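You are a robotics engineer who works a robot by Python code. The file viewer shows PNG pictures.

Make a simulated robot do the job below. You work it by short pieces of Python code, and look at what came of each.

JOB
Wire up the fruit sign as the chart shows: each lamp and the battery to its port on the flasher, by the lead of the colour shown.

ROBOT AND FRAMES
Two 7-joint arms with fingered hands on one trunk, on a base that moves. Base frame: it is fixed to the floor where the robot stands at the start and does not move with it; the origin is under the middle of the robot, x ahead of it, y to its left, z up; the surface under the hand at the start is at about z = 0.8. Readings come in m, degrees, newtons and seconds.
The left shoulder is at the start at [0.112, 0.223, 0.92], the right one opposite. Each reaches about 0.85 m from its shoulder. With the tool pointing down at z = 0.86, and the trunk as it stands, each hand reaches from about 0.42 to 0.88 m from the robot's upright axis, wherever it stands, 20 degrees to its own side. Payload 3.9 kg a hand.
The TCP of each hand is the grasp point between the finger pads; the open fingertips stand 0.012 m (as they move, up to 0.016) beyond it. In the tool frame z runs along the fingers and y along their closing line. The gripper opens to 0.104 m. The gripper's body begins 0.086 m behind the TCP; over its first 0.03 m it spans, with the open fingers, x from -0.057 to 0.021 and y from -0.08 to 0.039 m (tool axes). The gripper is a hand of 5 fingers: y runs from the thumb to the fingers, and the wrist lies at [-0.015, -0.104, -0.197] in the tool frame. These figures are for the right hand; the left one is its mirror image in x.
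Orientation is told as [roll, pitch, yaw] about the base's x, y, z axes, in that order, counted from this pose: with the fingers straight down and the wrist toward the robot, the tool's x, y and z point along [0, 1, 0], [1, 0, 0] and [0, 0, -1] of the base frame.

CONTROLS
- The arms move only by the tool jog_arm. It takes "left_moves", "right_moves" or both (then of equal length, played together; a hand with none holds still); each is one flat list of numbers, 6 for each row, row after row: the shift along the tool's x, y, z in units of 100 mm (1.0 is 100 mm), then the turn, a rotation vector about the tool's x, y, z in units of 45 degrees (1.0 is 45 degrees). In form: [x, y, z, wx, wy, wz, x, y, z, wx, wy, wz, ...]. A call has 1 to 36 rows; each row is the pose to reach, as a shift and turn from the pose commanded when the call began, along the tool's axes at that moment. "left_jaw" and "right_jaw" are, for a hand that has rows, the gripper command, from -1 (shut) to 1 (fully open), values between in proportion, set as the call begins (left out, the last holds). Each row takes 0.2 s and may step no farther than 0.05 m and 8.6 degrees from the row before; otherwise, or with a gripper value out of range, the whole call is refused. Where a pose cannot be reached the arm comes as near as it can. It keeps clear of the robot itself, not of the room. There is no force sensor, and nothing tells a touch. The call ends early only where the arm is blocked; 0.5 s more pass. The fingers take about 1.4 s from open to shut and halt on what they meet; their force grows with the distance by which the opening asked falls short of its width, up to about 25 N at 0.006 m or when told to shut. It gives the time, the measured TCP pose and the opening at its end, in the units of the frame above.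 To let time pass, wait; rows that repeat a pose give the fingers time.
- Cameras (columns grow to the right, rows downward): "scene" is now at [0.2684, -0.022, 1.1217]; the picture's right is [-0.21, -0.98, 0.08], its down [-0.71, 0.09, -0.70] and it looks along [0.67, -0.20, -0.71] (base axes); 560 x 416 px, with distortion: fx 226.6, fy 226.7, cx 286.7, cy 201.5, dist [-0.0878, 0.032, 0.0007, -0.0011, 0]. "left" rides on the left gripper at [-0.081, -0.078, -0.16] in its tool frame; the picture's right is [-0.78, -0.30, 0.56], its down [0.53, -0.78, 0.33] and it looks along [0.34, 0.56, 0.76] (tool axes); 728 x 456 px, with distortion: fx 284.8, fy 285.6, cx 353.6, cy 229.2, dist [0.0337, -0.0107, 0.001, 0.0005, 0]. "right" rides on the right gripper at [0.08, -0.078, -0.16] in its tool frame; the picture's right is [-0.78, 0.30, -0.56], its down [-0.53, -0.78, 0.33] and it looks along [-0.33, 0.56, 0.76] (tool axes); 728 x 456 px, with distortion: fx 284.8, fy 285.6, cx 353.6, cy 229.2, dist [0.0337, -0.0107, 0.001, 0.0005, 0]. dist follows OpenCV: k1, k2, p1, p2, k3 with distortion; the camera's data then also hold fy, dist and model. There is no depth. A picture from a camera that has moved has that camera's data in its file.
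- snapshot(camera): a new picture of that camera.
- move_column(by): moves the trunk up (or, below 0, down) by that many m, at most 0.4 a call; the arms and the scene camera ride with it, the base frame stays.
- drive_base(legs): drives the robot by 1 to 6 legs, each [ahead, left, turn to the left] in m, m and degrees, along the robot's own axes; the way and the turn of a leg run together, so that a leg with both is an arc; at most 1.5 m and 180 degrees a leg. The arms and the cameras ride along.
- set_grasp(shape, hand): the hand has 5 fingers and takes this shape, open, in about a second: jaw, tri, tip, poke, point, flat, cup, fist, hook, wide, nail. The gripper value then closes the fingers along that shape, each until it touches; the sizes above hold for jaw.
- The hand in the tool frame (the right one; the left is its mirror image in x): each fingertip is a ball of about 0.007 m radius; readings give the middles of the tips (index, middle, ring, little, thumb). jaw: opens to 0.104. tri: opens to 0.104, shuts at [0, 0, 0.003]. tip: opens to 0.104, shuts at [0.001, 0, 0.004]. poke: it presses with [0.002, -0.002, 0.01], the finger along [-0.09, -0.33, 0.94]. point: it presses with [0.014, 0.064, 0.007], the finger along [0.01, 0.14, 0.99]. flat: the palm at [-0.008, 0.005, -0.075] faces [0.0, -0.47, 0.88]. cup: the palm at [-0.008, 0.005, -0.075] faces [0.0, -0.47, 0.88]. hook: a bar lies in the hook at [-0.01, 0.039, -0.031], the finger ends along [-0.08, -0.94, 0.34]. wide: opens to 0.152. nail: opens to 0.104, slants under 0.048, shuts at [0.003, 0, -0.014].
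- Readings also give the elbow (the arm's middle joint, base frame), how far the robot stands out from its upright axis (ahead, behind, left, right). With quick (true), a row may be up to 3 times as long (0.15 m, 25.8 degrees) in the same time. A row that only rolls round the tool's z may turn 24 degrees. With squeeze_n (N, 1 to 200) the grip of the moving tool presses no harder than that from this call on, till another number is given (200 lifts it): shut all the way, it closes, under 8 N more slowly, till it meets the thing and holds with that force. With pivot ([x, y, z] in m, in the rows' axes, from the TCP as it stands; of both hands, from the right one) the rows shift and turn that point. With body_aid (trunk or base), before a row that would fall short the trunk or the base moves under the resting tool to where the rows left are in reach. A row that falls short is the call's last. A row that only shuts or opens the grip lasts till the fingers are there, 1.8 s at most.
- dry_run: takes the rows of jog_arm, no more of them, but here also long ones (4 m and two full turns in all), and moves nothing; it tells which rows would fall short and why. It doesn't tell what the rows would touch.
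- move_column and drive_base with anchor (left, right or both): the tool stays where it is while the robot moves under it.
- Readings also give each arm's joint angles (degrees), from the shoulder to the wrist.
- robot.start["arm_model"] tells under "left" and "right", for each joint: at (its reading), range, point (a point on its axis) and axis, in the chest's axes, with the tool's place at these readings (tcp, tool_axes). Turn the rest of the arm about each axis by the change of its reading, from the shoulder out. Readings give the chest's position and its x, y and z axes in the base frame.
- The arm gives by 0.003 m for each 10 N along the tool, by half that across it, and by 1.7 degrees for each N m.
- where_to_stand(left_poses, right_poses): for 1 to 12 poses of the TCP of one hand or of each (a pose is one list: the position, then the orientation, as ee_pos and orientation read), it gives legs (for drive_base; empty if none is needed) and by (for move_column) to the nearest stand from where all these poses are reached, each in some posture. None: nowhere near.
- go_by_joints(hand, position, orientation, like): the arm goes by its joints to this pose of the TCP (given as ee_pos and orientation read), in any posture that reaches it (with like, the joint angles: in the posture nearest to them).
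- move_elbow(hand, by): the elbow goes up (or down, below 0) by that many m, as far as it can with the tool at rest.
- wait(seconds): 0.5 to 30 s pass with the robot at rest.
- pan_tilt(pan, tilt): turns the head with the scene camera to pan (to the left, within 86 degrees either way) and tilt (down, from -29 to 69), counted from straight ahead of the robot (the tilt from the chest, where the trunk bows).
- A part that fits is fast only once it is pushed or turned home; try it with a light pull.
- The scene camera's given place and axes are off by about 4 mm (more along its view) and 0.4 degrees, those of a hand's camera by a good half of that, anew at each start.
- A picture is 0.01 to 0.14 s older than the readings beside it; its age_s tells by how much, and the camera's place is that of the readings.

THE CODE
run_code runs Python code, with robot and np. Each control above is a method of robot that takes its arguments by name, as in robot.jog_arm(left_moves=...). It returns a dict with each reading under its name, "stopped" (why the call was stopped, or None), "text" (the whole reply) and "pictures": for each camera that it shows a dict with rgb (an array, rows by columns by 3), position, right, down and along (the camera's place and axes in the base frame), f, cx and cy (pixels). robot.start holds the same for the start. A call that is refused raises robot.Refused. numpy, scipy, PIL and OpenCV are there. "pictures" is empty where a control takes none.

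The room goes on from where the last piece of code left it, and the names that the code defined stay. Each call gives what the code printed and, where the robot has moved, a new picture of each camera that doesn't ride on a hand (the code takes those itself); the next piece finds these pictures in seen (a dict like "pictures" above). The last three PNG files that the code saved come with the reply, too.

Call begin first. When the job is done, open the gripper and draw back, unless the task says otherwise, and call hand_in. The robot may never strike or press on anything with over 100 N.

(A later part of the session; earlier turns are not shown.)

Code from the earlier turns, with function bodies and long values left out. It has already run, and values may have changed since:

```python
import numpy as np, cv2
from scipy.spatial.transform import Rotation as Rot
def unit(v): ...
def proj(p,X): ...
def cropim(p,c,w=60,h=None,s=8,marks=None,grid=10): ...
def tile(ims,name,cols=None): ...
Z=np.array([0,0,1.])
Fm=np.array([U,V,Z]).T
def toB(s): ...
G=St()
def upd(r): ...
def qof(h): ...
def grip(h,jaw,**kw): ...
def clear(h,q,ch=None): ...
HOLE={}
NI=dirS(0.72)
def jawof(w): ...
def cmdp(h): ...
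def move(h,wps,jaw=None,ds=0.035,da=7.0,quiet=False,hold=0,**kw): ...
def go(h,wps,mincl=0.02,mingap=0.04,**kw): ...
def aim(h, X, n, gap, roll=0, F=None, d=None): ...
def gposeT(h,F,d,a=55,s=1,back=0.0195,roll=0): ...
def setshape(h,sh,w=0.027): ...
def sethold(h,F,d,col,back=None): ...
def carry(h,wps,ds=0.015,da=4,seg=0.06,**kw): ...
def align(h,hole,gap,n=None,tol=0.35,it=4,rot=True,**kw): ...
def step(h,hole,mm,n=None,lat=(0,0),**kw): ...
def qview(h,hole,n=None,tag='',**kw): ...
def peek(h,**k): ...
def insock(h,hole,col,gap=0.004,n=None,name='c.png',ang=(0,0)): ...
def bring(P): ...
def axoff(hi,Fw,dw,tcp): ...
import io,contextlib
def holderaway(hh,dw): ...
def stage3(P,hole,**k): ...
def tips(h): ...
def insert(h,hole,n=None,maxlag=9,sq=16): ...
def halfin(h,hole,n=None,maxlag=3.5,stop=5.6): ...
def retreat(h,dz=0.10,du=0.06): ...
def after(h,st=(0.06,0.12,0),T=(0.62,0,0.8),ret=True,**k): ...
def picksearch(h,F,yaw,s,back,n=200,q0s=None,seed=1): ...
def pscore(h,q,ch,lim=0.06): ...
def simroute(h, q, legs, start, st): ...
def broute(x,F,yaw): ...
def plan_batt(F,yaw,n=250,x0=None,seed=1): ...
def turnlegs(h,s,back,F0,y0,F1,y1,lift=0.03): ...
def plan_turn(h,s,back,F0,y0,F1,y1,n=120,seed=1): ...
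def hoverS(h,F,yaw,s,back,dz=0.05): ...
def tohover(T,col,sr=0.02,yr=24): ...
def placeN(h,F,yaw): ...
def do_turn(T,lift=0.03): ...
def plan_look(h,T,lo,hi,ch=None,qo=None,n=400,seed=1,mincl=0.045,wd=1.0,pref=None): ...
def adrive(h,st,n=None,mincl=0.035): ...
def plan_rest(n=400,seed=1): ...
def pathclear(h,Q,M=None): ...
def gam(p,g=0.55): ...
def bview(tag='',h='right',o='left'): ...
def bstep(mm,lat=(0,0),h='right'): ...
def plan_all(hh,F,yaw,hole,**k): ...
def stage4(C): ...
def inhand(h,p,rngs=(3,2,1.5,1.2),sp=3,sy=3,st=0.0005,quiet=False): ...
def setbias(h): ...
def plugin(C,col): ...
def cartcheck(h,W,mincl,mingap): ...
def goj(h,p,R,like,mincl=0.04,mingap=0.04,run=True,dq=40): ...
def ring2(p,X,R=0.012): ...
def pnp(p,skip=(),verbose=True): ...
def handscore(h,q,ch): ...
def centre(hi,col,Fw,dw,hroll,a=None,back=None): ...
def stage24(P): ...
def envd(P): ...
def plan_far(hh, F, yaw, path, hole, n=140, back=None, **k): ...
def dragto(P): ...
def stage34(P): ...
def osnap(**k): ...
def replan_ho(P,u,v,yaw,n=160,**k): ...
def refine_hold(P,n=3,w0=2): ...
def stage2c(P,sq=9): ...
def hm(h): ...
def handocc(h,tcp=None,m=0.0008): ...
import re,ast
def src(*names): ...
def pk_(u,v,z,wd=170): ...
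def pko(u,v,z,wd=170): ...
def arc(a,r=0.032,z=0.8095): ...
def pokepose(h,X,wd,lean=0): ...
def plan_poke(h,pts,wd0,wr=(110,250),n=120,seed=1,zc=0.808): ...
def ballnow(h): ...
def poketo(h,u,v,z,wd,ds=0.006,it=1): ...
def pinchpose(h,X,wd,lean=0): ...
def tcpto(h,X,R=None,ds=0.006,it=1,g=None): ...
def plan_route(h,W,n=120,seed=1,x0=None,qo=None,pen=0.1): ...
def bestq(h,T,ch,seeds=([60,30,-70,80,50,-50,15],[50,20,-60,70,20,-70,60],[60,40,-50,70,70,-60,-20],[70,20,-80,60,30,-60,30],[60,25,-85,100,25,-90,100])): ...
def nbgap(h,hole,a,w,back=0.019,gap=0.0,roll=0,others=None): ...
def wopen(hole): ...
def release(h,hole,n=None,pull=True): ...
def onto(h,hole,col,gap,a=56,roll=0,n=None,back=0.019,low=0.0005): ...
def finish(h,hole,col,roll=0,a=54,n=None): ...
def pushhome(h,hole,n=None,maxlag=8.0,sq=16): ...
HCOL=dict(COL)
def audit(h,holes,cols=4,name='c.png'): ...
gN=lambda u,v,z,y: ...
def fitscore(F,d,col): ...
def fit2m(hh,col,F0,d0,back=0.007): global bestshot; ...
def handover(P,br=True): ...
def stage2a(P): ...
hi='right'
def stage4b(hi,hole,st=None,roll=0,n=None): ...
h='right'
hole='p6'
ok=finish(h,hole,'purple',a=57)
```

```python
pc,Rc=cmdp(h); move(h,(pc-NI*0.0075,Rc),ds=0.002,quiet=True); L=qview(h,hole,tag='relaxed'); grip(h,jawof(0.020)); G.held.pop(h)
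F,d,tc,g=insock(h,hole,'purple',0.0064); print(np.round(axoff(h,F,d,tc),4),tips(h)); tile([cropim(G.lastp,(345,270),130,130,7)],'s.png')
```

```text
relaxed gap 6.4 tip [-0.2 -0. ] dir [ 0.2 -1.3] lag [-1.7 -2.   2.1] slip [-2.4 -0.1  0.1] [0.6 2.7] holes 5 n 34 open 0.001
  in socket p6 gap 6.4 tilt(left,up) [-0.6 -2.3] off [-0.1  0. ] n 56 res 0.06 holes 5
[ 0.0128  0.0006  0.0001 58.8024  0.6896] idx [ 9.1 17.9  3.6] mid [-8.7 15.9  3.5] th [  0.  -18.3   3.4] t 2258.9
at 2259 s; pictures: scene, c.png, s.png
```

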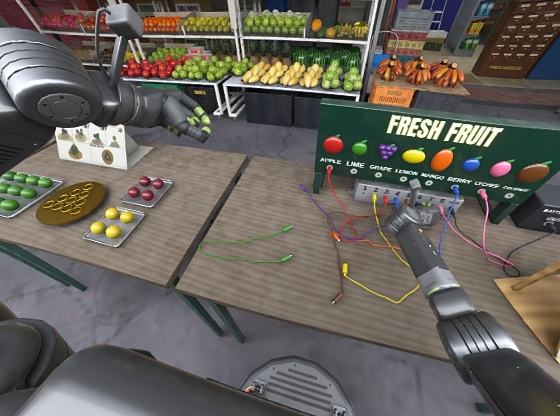

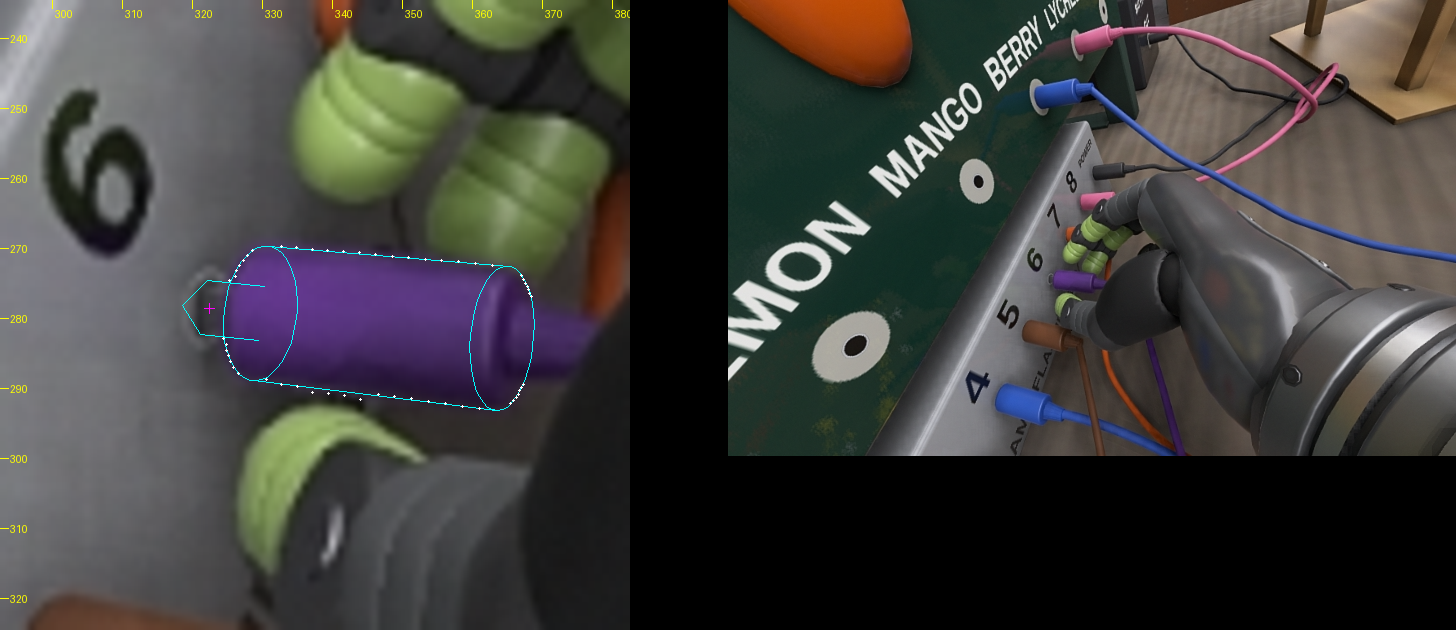

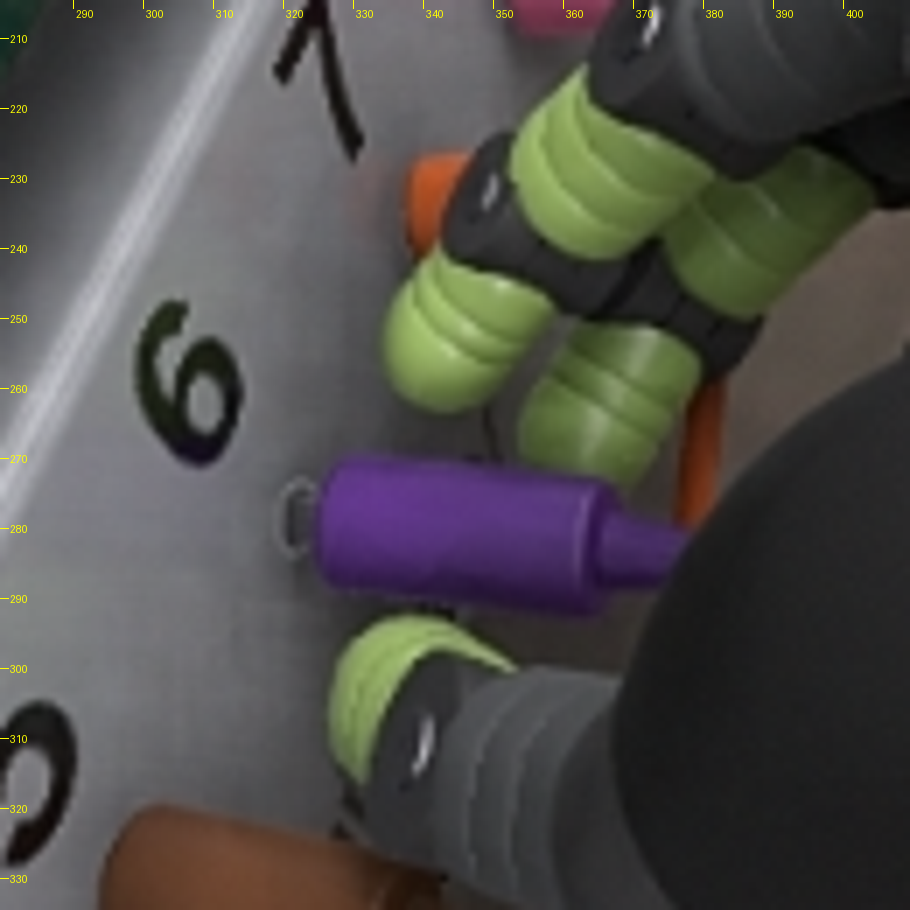

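```python
def onto2(h,hole,col,F,d,tc,g,a=57,roll=0,n=None,back=0.019,low=0.0003):
    n=NI if n is None else n
    for k in range(4):
        tk=gposeT(h,F-Z*low,unit(d+n),a,1,back,roll); pc,Rc=cmdp(h); e=tk[0]-tc[0]; dR=tk[1]@tc[1].T; print('  onto err',(e@Fm*1000).round(1),round(np.degrees(Rot.from_matrix(dR).magnitude()),1))
        if k and np.linalg.norm(e)<0.0009: break
        go(h,(pc+e*(1 if k==0 else 0.85),dR@Rc),ds=0.004,da=4,quiet=True,mincl=0.012)
        F,d,tc,g=insock(h,hole,col,g/1000,n,name=None,ang=(d@np.cross(Z,n),d[2]))
    grip(h,-1,squeeze_n=9); upd(robot.wait(seconds=0.5))
    F,d,tc,g=insock(h,hole,col,g/1000,n,ang=(d@np.cross(Z,n),d[2]))
    sethold(h,tc[1].T@(F-tc[0]),tc[1].T@d,col,back); print('  a',round(G.held[h]['a']),'open',G.r[h+'_opening'],tips(h))
    G.sims=[]; L=qview(h,hole,n,tag='start'); G.l0=L['lag'][0]
onto2(h,hole,'purple',F,d,tc,g,a=59)
ok=pushhome(h,hole,maxlag=6.5); print(ok,tips(h))
```

```text
onto err [-6.3 -0.2  0.1] 1.5
  in socket p6 gap 6.2 tilt(left,up) [ 0.  -0.4] off [-0.1  0.1] n 56 res 0.07 holes 5
  onto err [-1.4  0.1  0.4] 0.9
  in socket p6 gap 6.2 tilt(left,up) [0.3 0.3] off [-0.1  0.2] n 54 res 0.09 holes 5
  onto err [0.5 1.6 0.4] 0.6
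  in socket p6 gap 6.4 tilt(left,up) [ 0.3 -0.2] off [-0.1  0.1] n 53 res 0.05 holes 5
  onto err [0.  1.1 0.2] 0.4
  in socket p6 gap 6.3 tilt(left,up) [0.3 0. ] off [-0.1  0.2] n 55 res 0.07 holes 5
  in socket p6 gap 6.0 tilt(left,up) [-1.6  1.8] off [-0.1  0. ] n 26 res 0.06 holes 5
  a 57 open 0.0066 idx [7.9 6.9 4.1] mid [-8.9 10.4  4. ] th [ -0.2 -11.7   2.8] t 2263.7
   start gap 5.9 tip [-0.2  0. ] dir [-1.5  1.5] lag [ 0.8 -1.5  0.1] slip [ 0.1  0.1 -0. ] [-0.3 -0.1] holes 5 n 36 open 0.0066
   +1.5 gap 5.9 tip [-0.4 -0.2] dir [-0.8  0.5] lag [-0.6 -1.5  0.1] slip [-0.1  0.5 -0.2] [-1.3 -0.9] holes 5 n 32 open 0.004
   +1.5 gap 6.4 tip [-0.2  0.3] dir [-0.7  0.3] lag [-1.5 -1.6  0.7] slip [-1.1  0.2 -0.1] [-1.6 -0.9] holes 5 n 34 open 0.004
   +1.5 gap 6.3 tip [-0.3  0.2] dir [-0.1  0.3] lag [-2.7 -2.   0.7] slip [-1.4  0.1 -0. ] [-1.6 -1.6] holes 5 n 33 open 0.0041
   +1.5 gap 6.3 tip [-0.3  0.1] dir [-0.   0.3] lag [-4.2 -2.1  0.7] slip [-1.4  0.1 -0. ] [-1.5 -1.7] holes 5 n 33 open 0.0041
   +1.5 gap 6.5 tip [-0.1  0.4] dir [0.8 0.9] lag [-5.4 -2.3  0.7] slip [-1.8  0.1 -0. ] [-0.8 -2.5] holes 5 n 34 open 0.0041
   +1.5 gap 6.2 tip [-0.2  0.1] dir [0.6 0.6] lag [-6.4 -2.4  0.5] slip [-2.1  0.1 -0. ] [-1.1 -2.4] holes 5 n 33 open 0.0041
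  too much lag, slip or drift
  NOT home
False idx [8.3 4.2 2.4] mid [-9.3 11.5  5. ] th [-0.9 -9.8  2.2] t 2268.0
at 2268 s; pictures: scene, c.png
```

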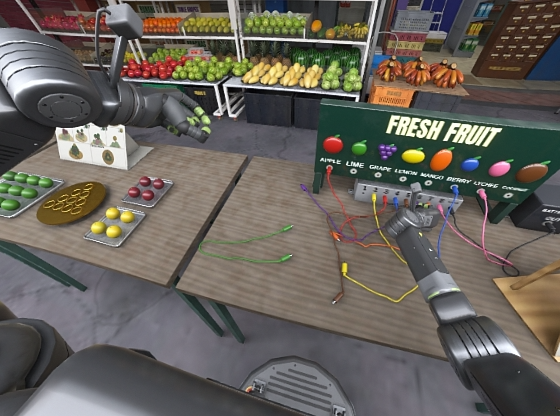

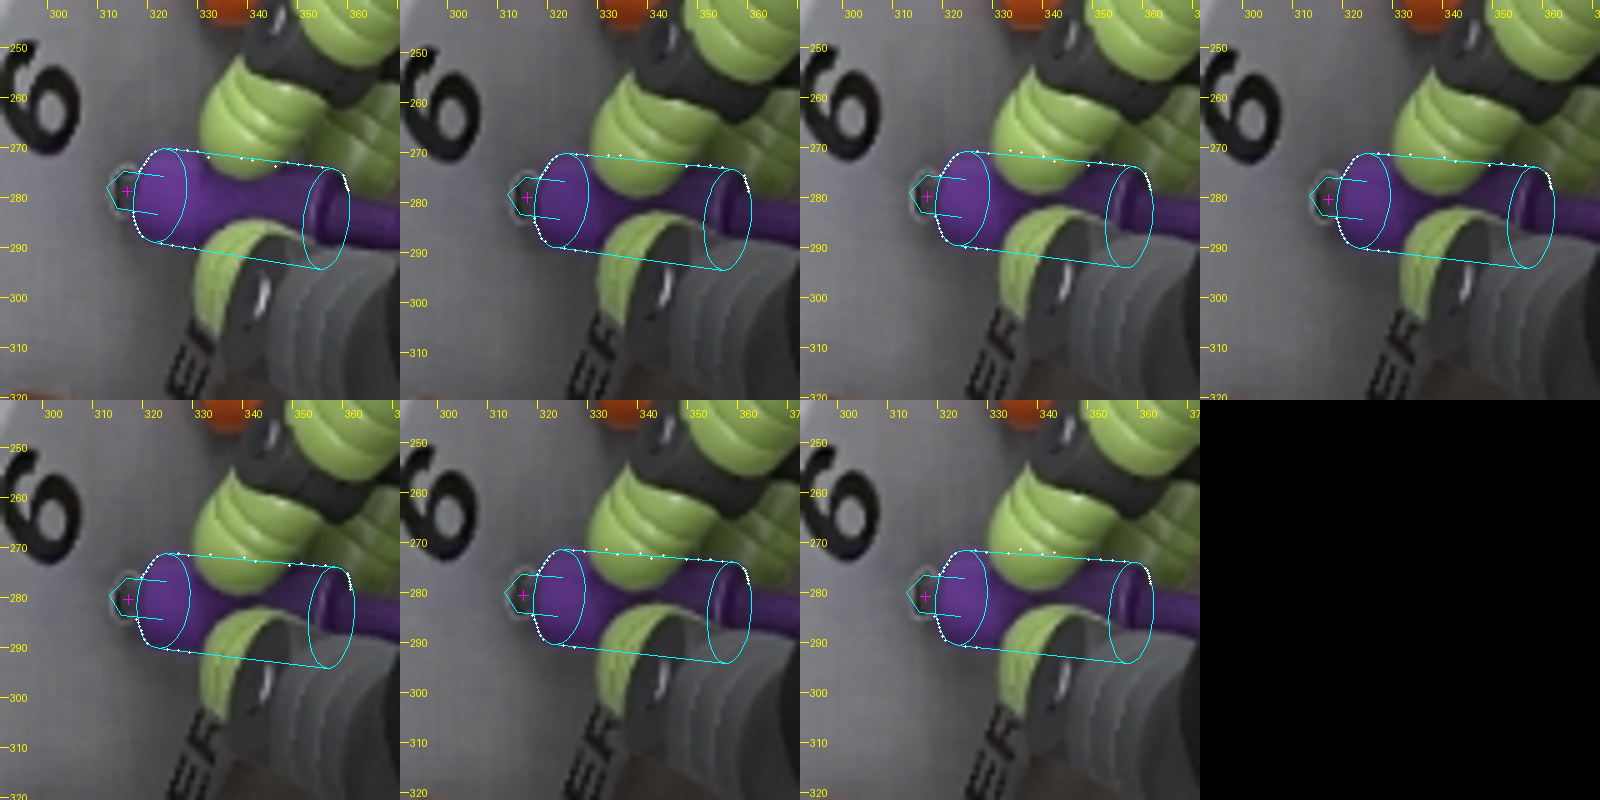

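```python
G.sims=[]; L=step(h,hole,-1.5)
for lat in ((0,-1.2),(1.2,0),(0,1.2),(-2.4,0),(0,-1.2),(1.2,0.6)):
    L=step(h,hole,0.0,None,lat)
    if L['gap']<5.0 or G.r['right_opening']<0.001: break
tile(G.sims[-8:],'c.png',cols=4); print(tips(h))
```

```text
-1.5 gap 6.2 tip [-0.2  0.1] dir [0.4 0.7] lag [-4.9 -2.2  0.4] slip [-2.1  0.2 -0. ] [-1.  -2.4] holes 5 n 32 open 0.0041
   +0.0 gap 6.2 tip [-0.4 -0.1] dir [-0.   0.5] lag [-4.8 -2.2  1.6] slip [-2.1  0.1  0. ] [-1.3 -1.9] holes 5 n 34 open 0.0041
   +0.0 gap 6.2 tip [-0.2  0.1] dir [0.3 1. ] lag [-4.9 -3.4  1.4] slip [-2.1  0.2 -0.1] [-0.7 -2.2] holes 5 n 33 open 0.0041
   +0.0 gap 6.3 tip [-0.1  0.3] dir [-0.   0.6] lag [-5.1 -2.9  0.6] slip [-2.   0.3 -0.1] [-1.1 -1.9] holes 5 n 33 open 0.0041
   +0.0 gap 6.2 tip [-0.2  0.5] dir [0.4 0.7] lag [-4.7 -1.   0.8] slip [-2.2  0.1 -0.1] [-0.9 -2.2] holes 5 n 33 open 0.0045
   +0.0 gap 6.1 tip [-0.1  0.5] dir [0.7 0.8] lag [-4.7 -1.   2. ] slip [-2.2  0.1 -0. ] [-0.8 -2.5] holes 5 n 32 open 0.0045
   +0.0 gap 6.2 tip [-0.1  0.5] dir [0.9 0.8] lag [-4.8 -2.3  1.4] slip [-2.2  0.1 -0.1] [-0.8 -2.6] holes 5 n 33 open 0.0045
idx [8.2 5.4 2.7] mid [-9.3 11.5  5. ] th [-0.9 -9.8  2.2] t 2271.7
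at 2272 s; pictures: scene, c.png
```

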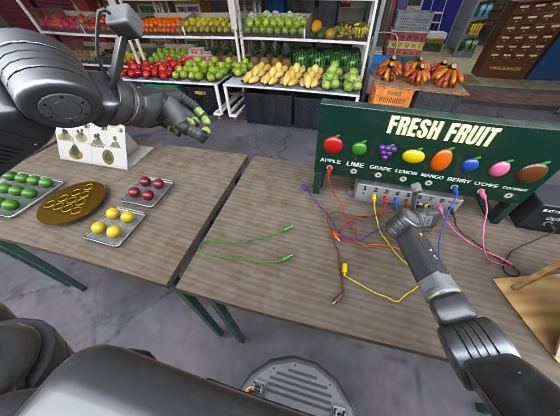

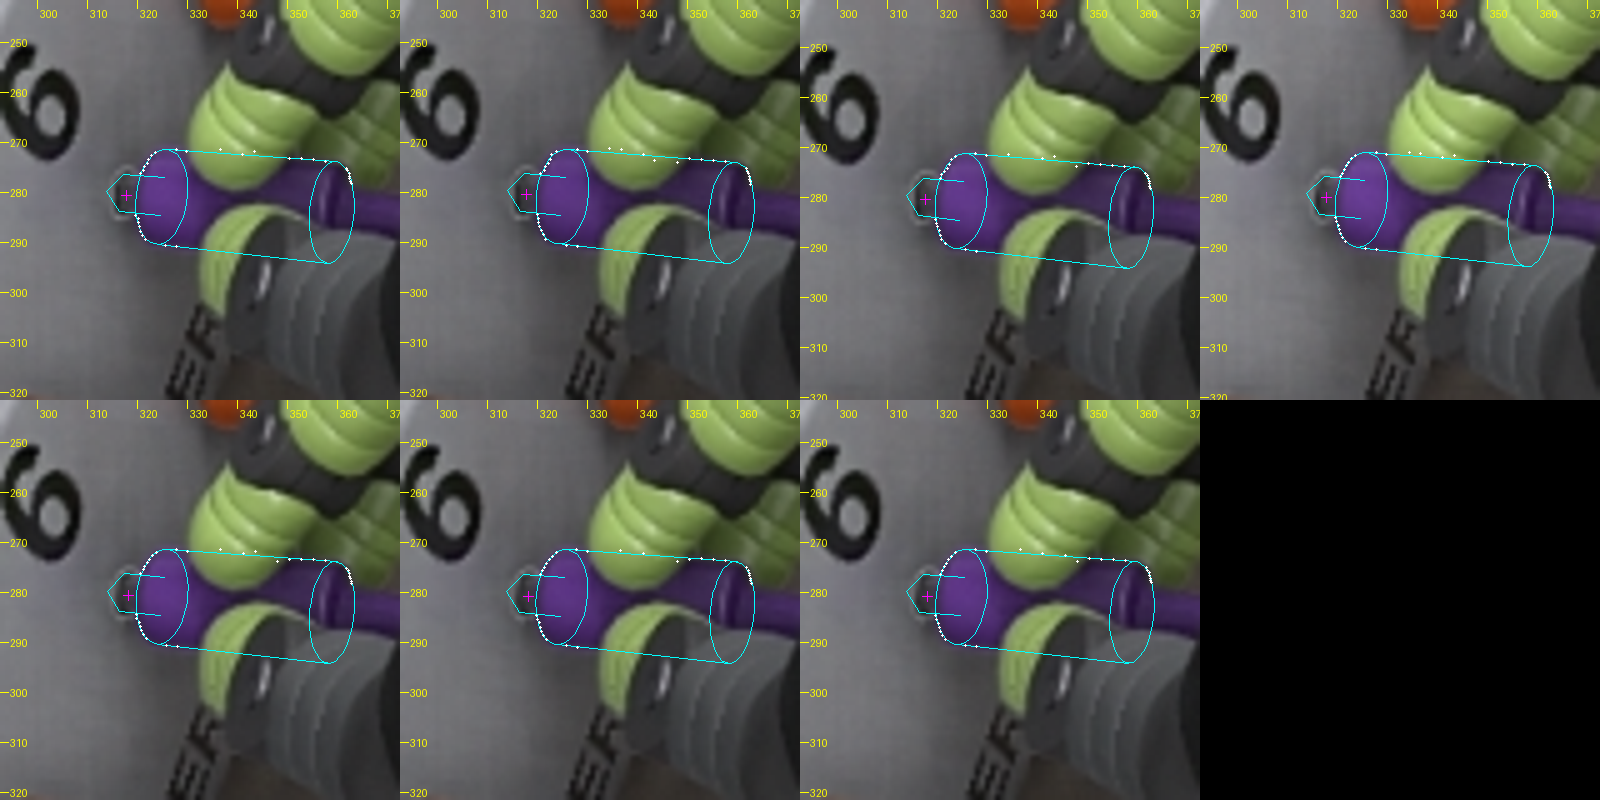

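```python
G.sims=[]; L=step(h,hole,-4.5,None,(0,0.3)); grip(h,-1,squeeze_n=10)
for k in range(7):
    L=step(h,hole,-1.5)
    if L['gap']>12 or G.r['right_opening']<0.001 or L['lag'][0]>6: break
tile(G.sims[-8:],'c.png',cols=4); print(tips(h))
```

```text
-4.5 gap 6.2 tip [0.1 0.6] dir [0.4 0.4] lag [-0.8 -1.8  1.3] slip [-1.7  0.3 -0.1] [-1.5 -2. ] holes 5 n 33 open 0.0041
   -1.5 gap 6.2 tip [-0.1  0.5] dir [0.1 0.7] lag [ 0.1 -1.7  1. ] slip [-1.   0.4 -0.2] [-1.2 -1.7] holes 5 n 32 open 0.0035
   -1.5 gap 6.1 tip [-0.2  0.2] dir [-0.5  0.5] lag [ 1.2 -1.4  0.7] slip [-0.6  0.5 -0.2] [-1.4 -1.1] holes 5 n 33 open 0.0037
   -1.5 gap 6.0 tip [-0.1  0.5] dir [-0.4  1.2] lag [ 2.5 -1.4  0.7] slip [-0.3  0.4 -0.2] [-0.8 -1.1] holes 5 n 33 open 0.0037
   -1.5 gap 5.9 tip [-0.2  0.1] dir [-0.3  0.6] lag [ 3.6 -1.6  0.6] slip [ 0.2  0.4 -0.2] [-1.4 -1.2] holes 5 n 32 open 0.0034
   -1.5 gap 6.1 tip [-0.2  0.2] dir [-0.8  1.1] lag [ 4.3 -1.3  0.4] slip [ 0.8  0.4 -0.2] [-1.  -0.7] holes 5 n 33 open 0.0034
   -1.5 gap 6.3 tip [-0.1  0.4] dir [-1.1  1.8] lag [ 5.4 -1.1  0.3] slip [ 1.1  0.4 -0.2] [-0.3 -0.4] holes 5 n 31 open 0.0034
   -1.5 gap 13.5 tip [ 1.4 -0.4] dir [4.1 1.4] lag [ 0.8 -2.4 -0.4] slip [-0.   0.2 -0.3] [-0.4 -5.7] holes 5 n 21 open 0.0029
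idx [8.2 4.9 3.1] mid [-8.4  8.9  4.6] th [ 2.6 -7.1  1.8] t 2277.3
at 2277 s; pictures: scene, c.png
```

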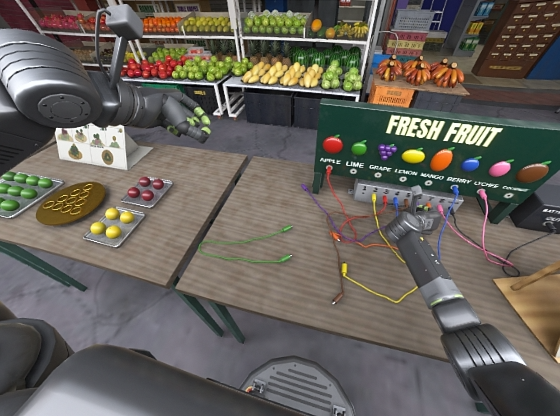

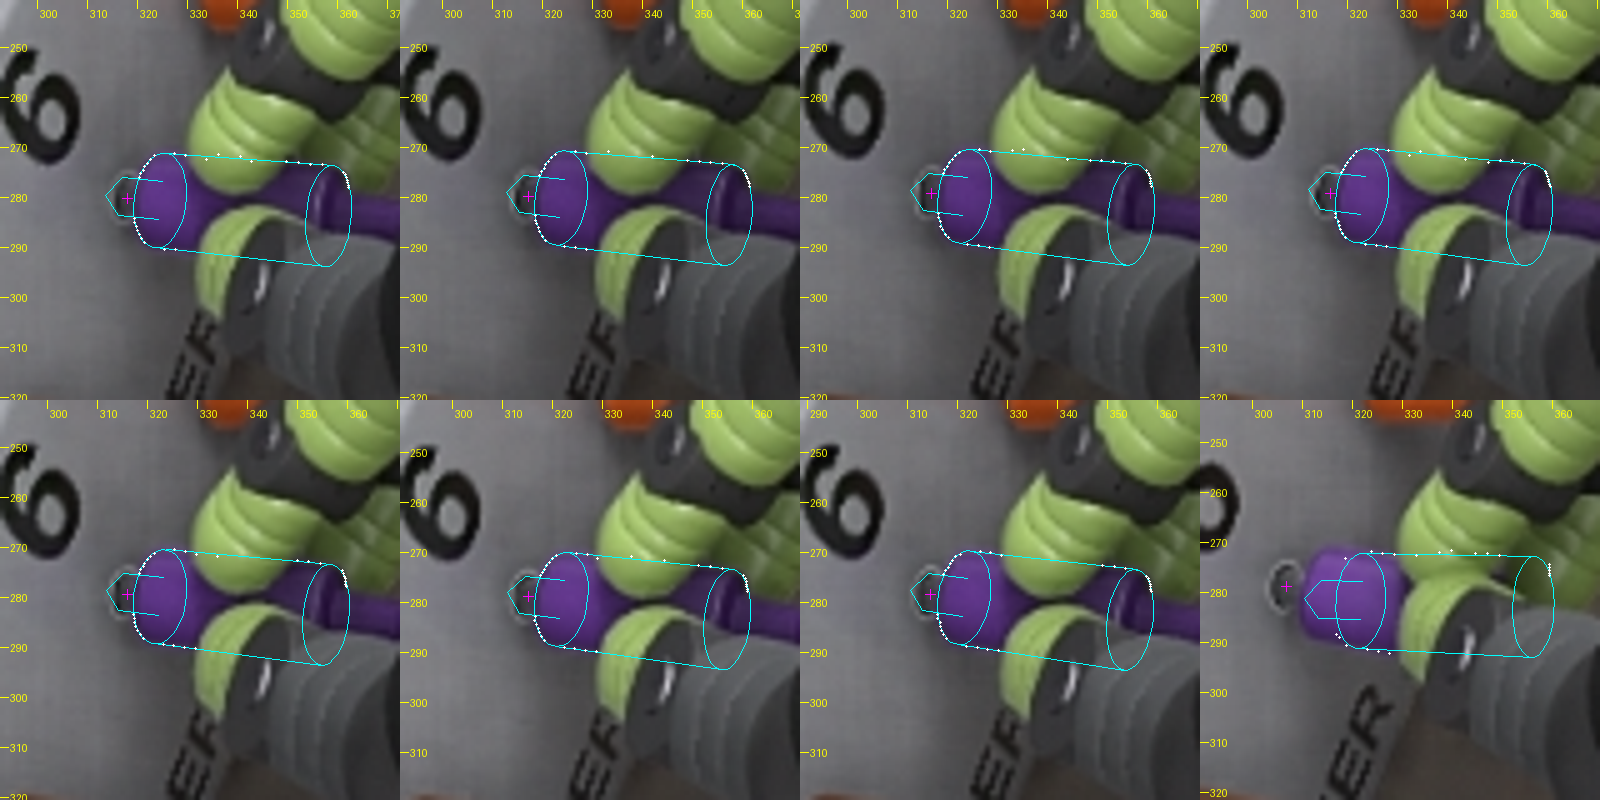

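```python
G.held.pop(h,None); pc,Rc=cmdp(h); u_=unit(np.cross(NI,Rc[:,1])); u_*=np.sign(u_[2])
move(h,(pc+u_*0.008,Rc),ds=0.004,quiet=True); grip(h,jawof(0.019)); move(h,[(pc-NI*0.01+u_*0.024,Rc),(pc-NI*0.035+u_*0.03+Z*0.005,Rc)],ds=0.008,quiet=True)
G.filled.add('p6')
ims=[]
for ho,g0 in (('p5',0),('p6',0.006),('p7',0.001)):
    insock(h,ho,HCOL[ho],g0,name=None); ims.append(G.vim.resize((500,500)))
tile(ims,'c.png'); tile([cropim(G.lastp,proj(G.lastp,HOLE['p6']-NI*0.012),70,50,14,grid=0)],'s.png')
```

```text
in socket p5 gap -0.7 tilt(left,up) [-0.7  1.5] off [-0.  0.] n 56 res 0.05 holes 5
  in socket p6 gap 7.4 tilt(left,up) [-1.6  0.8] off [-0.1  0. ] n 42 res 0.04 holes 5
  in socket p7 gap 1.9 tilt(left,up) [ 1.7 -1.5] off [-0.3  0.2] n 47 res 0.05 holes 5
at 2282 s; pictures: scene, c.png, s.png
```

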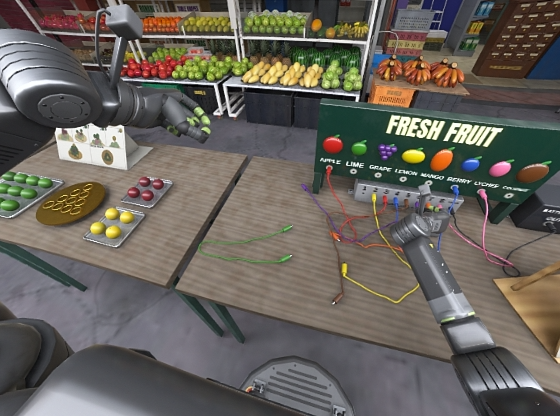

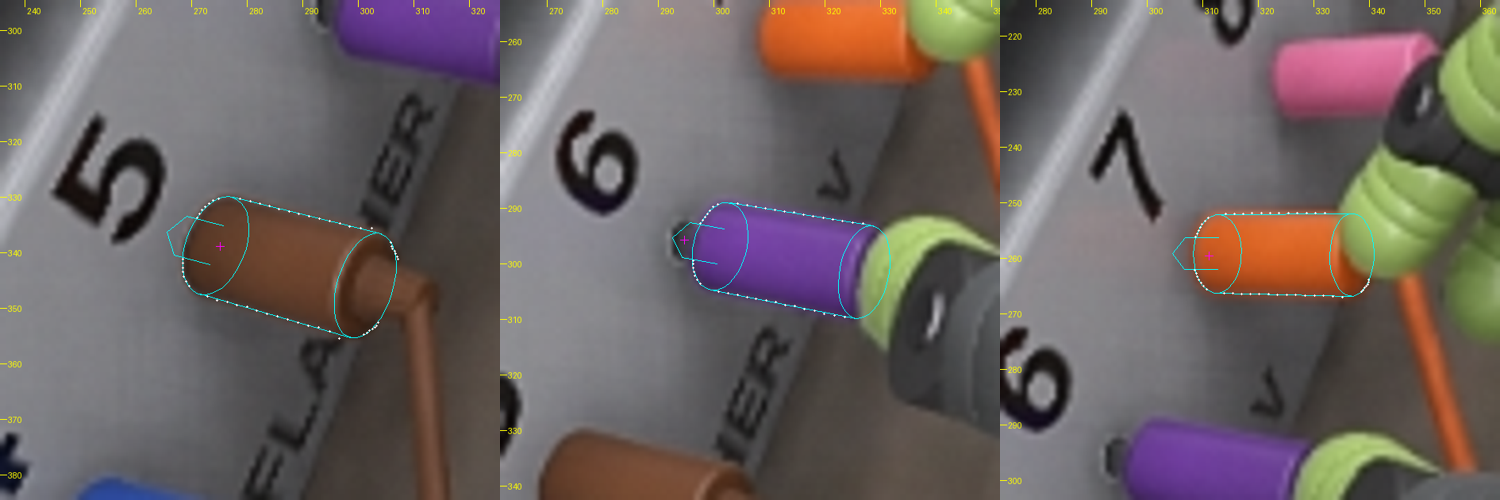

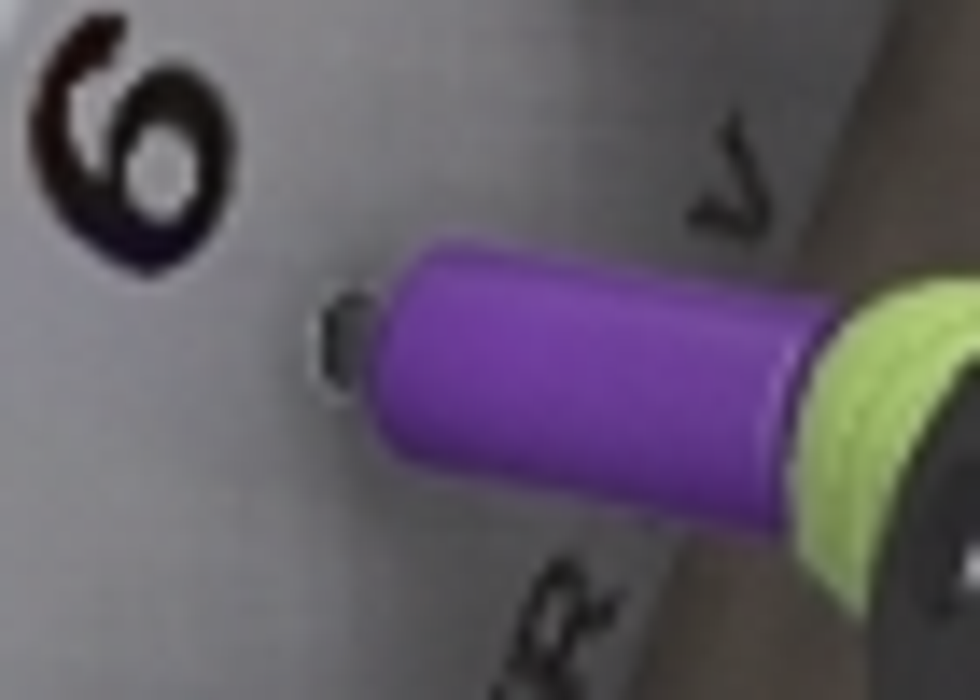

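```python
code='''
def onto(h,hole,col,gap,a=58,roll=0,n=None,back=0.019,low=0.0003,way=((0.016,0.026),(0.003,0.015))):
    n=NI if n is None else n; G.filled.discard(hole); w=wopen(hole)
    if abs(G.r[h+'_opening']-w)>0.002: grip(h,jawof(w))
    F,d,tc,g=insock(h,hole,col,gap,n,name=None)
    for dn,du in tuple(way)+((0.0,0.0),)*3:
        tk=gposeT(h,F-Z*low,unit(d+n),a,1,back,roll); u_=unit(np.cross(n,tk[1][:,1])); u_*=np.sign(u_[2]); pc,Rc=cmdp(h)
        e=tk[0]-n*dn+u_*du-tc[0]; dR=tk[1]@tc[1].T
        if np.linalg.norm(e)<0.0009: break
        go(h,(pc+e*(0.85 if np.linalg.norm(e)<0.003 else 1),dR@Rc),ds=0.008 if du>0.02 else 0.004,da=4,quiet=True,mincl=0.012)
        with contextlib.redirect_stdout(io.StringIO()): F,d,tc,g=insock(h,hole,col,g/1000,n,name=None,ang=(d@np.cross(Z,n),d[2]))
    for k in range(3):
        grip(h,-1,squeeze_n=7); upd(robot.wait(seconds=0.5)); T=np.array(G.r[h+'_fingertips'])*1000; dy=T[0][1]-T[1][1]; print('  closed',tips(h))
        if abs(dy)<1.8 or k==2: break
        grip(h,jawof(w)); pc,Rc=cmdp(h); move(h,(pc+u_*np.clip(dy*0.45,-1.8,1.8)/1000,Rc),quiet=True)
    F,d,tc,g=insock(h,hole,col,g/1000,n,ang=(d@np.cross(Z,n),d[2]))
    sethold(h,tc[1].T@(F-tc[0]),tc[1].T@d,col,back); print('  a',round(G.held[h]['a']),'open',G.r[h+'_opening'])
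    G.sims=[]; L=qview(h,hole,n,tag='start'); G.l0=L['lag'][0]
'''
open('h20.py','a').write(code); exec(code)
onto(h,hole,'purple',0.0074,a=60,low=0.001)
ok=pushhome(h,hole,maxlag=8); print(ok,tips(h))
```

```text
in socket p6 gap 7.3 tilt(left,up) [-1.6  0.9] off [-0.1  0. ] n 42 res 0.05 holes 5
  closed idx [9.6 7.4 3.6] mid [-8.   9.7  5.2] th [  0.1 -13.    3. ] t 2290.0
  closed idx [ 8.7 10.   4.9] mid [-8.3  9.1  4. ] th [ -0.4 -11.8   2.5] t 2293.6
  in socket p6 gap 7.0 tilt(left,up) [-1.2  3.4] off [-0.   0.1] n 30 res 0.11 holes 5
  a 58 open 0.0046
   start gap 7.2 tip [-0.   0.9] dir [-1.1  4.5] lag [ 1.9 -1.8 -0.5] slip [-0.1 -0.1 -0.1] [ 1.1 -0.1] holes 5 n 37 open 0.0046
   +1.5 gap 6.9 tip [-0.   0.6] dir [0.7 3.7] lag [ 0.6 -2.5 -0.9] slip [-0.1  0.2 -0.2] [ 0.2 -2. ] holes 5 n 38 open 0.003
   +1.5 gap 6.9 tip [-0.   0.7] dir [1.2 2.4] lag [-0.5 -2.7 -0.7] slip [-0.5  0.1 -0.1] [-1.  -2.4] holes 5 n 38 open 0.003
   +1.5 gap 6.6 tip [0.  0.8] dir [1.2 2.2] lag [-1.5 -2.8 -0.7] slip [-0.8  0.1 -0.1] [-1.1 -2.6] holes 5 n 38 open 0.003
   +1.5 gap 6.6 tip [0.2 1.1] dir [1.  2.1] lag [-2.8 -2.5 -0.6] slip [-0.9  0.1 -0.1] [-1.2 -2.4] holes 5 n 37 open 0.003
   +1.5 gap 6.2 tip [0.2 0.8] dir [1.3 2.1] lag [-3.8 -2.8 -1.1] slip [-1.1  0.1 -0.1] [-1.3 -2.7] holes 5 n 39 open 0.003
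   +1.5 gap 5.9 tip [0.2 1.1] dir [1.3 1.9] lag [-4.5 -2.9 -0.9] slip [-1.6  0.1 -0. ] [-1.5 -2.8] holes 5 n 38 open 0.003
   +1.5 gap 5.6 tip [0.3 0.9] dir [1.2 0.9] lag [-5.2 -2.9 -0.8] slip [-2.1  0.   0. ] [-2.4 -2.6] holes 5 n 38 open 0.003
   +1.5 gap 5.3 tip [0.2 1. ] dir [0.7 0.2] lag [-5.7 -2.8 -0.3] slip [-2.7  0.1  0.1] [-3.1 -2.2] holes 5 n 37 open 0.003
   +1.5 gap 2.5 tip [0.7 1.7] dir [ 1.1 -0.2] lag [-4.  -2.5  0.6] slip [-3.2  0.   0.1] [-3.5 -2.6] holes 5 n 37 open 0.003
   +1.5 gap 1.7 tip [0.8 1.8] dir [1.3 0.1] lag [-4.7 -2.6  0.6] slip [-3.1 -0.   0.1] [-3.2 -2.7] holes 5 n 37 open 0.003
   +1.5 gap 1.5 tip [0.9 1.6] dir [ 1.7 -0.2] lag [-5.9 -2.9  0.6] slip [-3.3 -0.1  0.2] [-3.6 -3.2] holes 5 n 37 open 0.003
   +1.5 gap 1.4 tip [0.8 1.7] dir [ 1.2 -0.2] lag [-7.  -2.8  0.7] slip [-3.6 -0.1  0.2] [-3.7 -2.7] holes 5 n 37 open 0.003
  too much lag, slip or drift
  NOT home
False idx [10.   6.3  3.8] mid [-7.7 11.5  3.8] th [ -3.9 -10.6   3. ] t 2301.7
at 2302 s; pictures: scene, c.png
```

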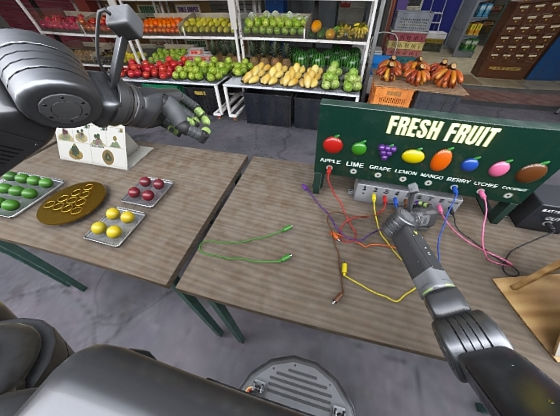

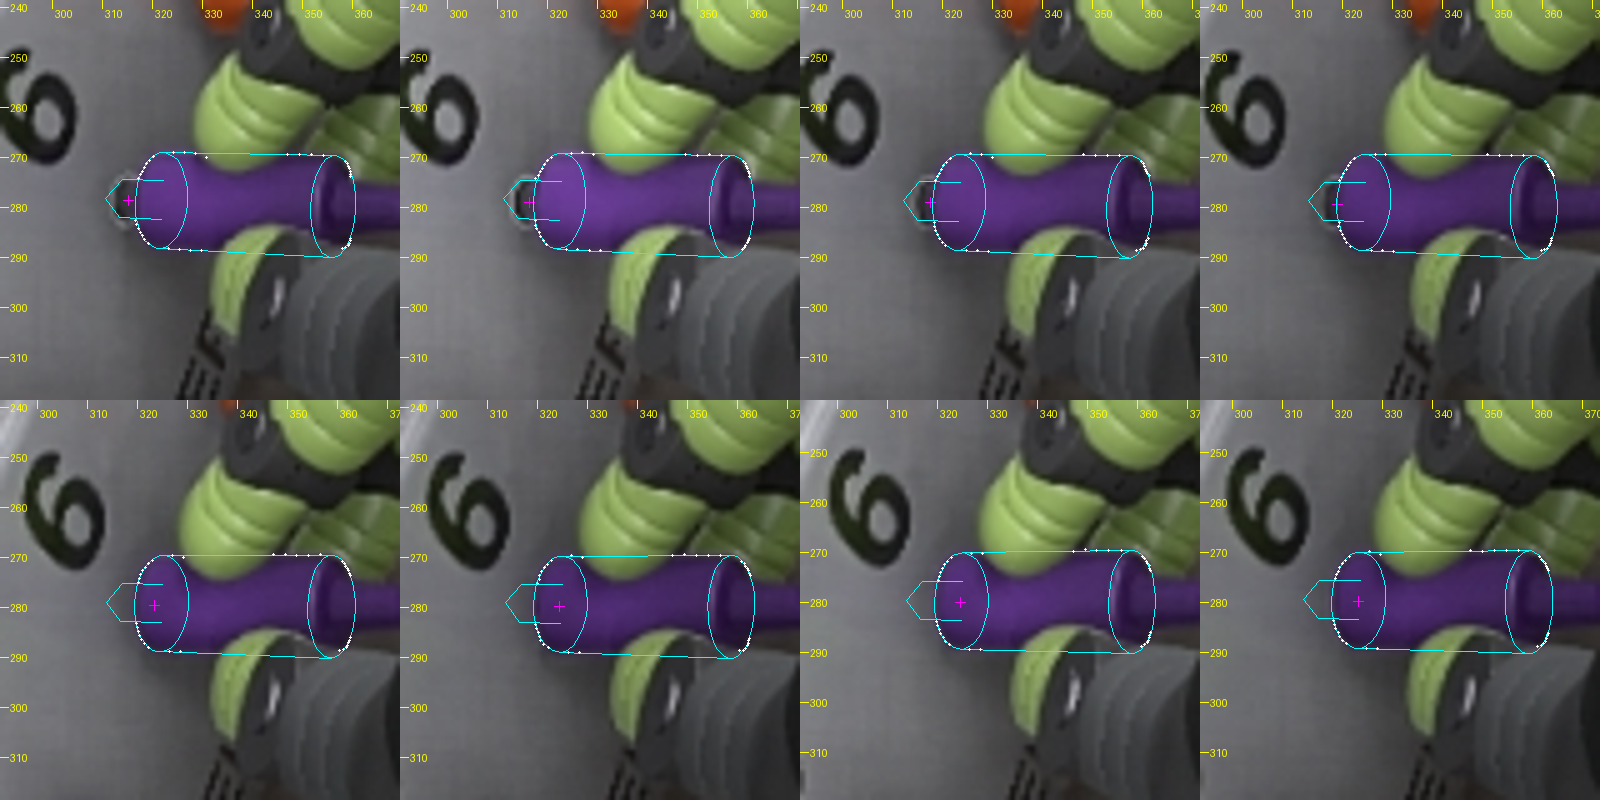

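```python
release(h,hole,pull=False)
audit(h,['p4','p5','p6','p7','p8','p9'],cols=3)
```

```text
-9.2 gap 1.6 tip [0.9 1.9] dir [0.6 0.2] lag [ 1.2 -2.2  0.5] slip [-2.8  0.2 -0. ] [-3.4 -1.8] holes 5 n 37 open 0.0031
  in socket p6 gap -0.1 tilt(left,up) [2.7 0.9] off [-0.3  0.2] n 56 res 0.04 holes 5
  in socket p4 gap 1.0 tilt(left,up) [2.1 1.9] off [-0.2  0.1] n 56 res 0.06 holes 5
  in socket p5 gap -0.7 tilt(left,up) [-0.9  1.3] off [-0.  0.] n 55 res 0.04 holes 5
  in socket p6 gap -0.0 tilt(left,up) [2.6 0.6] off [-0.3  0.2] n 56 res 0.06 holes 5
  in socket p7 gap 2.0 tilt(left,up) [ 2.5 -2.2] off [-0.3  0.3] n 49 res 0.07 holes 5
  in socket p8 gap 1.8 tilt(left,up) [ 2.9 -2.1] off [-0.2  0.2] n 48 res 0.08 holes 5
  in socket p9 gap 1.3 tilt(left,up) [ 3. -1.] off [-0.2  0.4] n 56 res 0.1 holes 5
at 2308 s; pictures: scene, s.png, c.png
```

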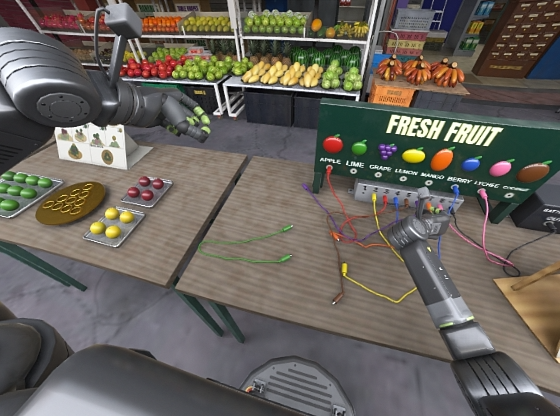

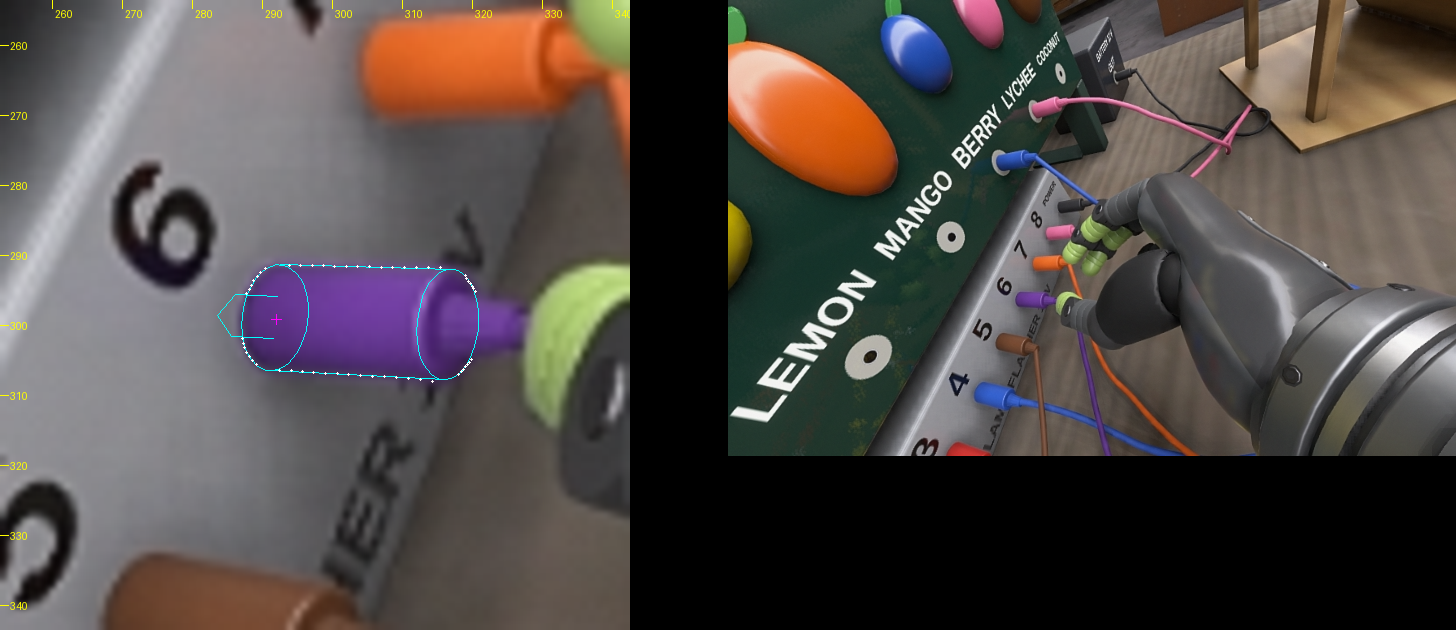

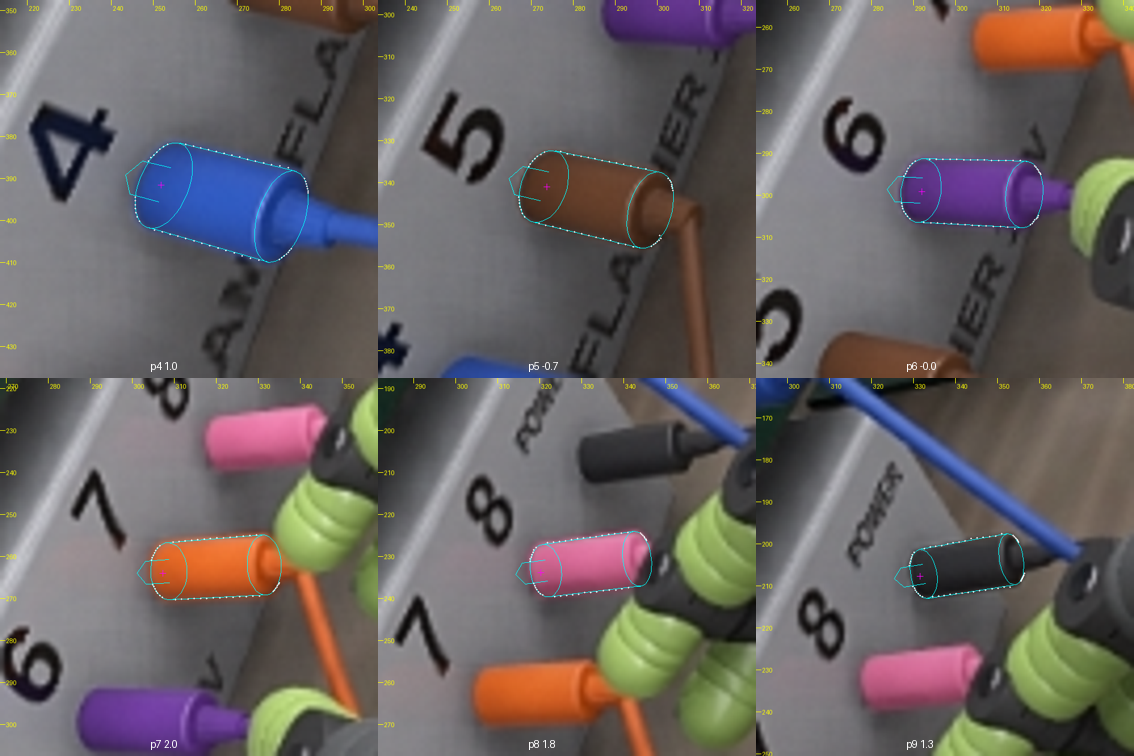

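```python
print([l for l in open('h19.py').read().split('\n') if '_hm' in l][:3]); 
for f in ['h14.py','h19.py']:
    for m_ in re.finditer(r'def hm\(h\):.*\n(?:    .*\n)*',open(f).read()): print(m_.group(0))
src('handocc')
pc,Rc=cmdp(h); go(h,[(toB([0.70,-0.085,0.93]),Rc),(toB([0.665,-0.06,0.96]),Rc)],ds=0.02,quiet=True)
setshape(h,'tip',0.013); print(tips(h),G.r['right_opening'],qof(h).round(0))
```

```text
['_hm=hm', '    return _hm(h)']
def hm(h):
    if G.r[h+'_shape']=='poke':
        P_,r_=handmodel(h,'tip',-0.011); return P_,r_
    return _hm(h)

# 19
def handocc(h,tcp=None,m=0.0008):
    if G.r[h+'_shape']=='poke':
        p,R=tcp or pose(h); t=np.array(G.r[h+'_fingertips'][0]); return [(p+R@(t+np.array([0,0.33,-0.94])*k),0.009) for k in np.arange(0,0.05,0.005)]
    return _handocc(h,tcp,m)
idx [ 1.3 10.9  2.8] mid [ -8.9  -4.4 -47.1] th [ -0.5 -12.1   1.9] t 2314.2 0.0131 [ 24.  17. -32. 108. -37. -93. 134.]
at 2314 s; pictures: scene
```

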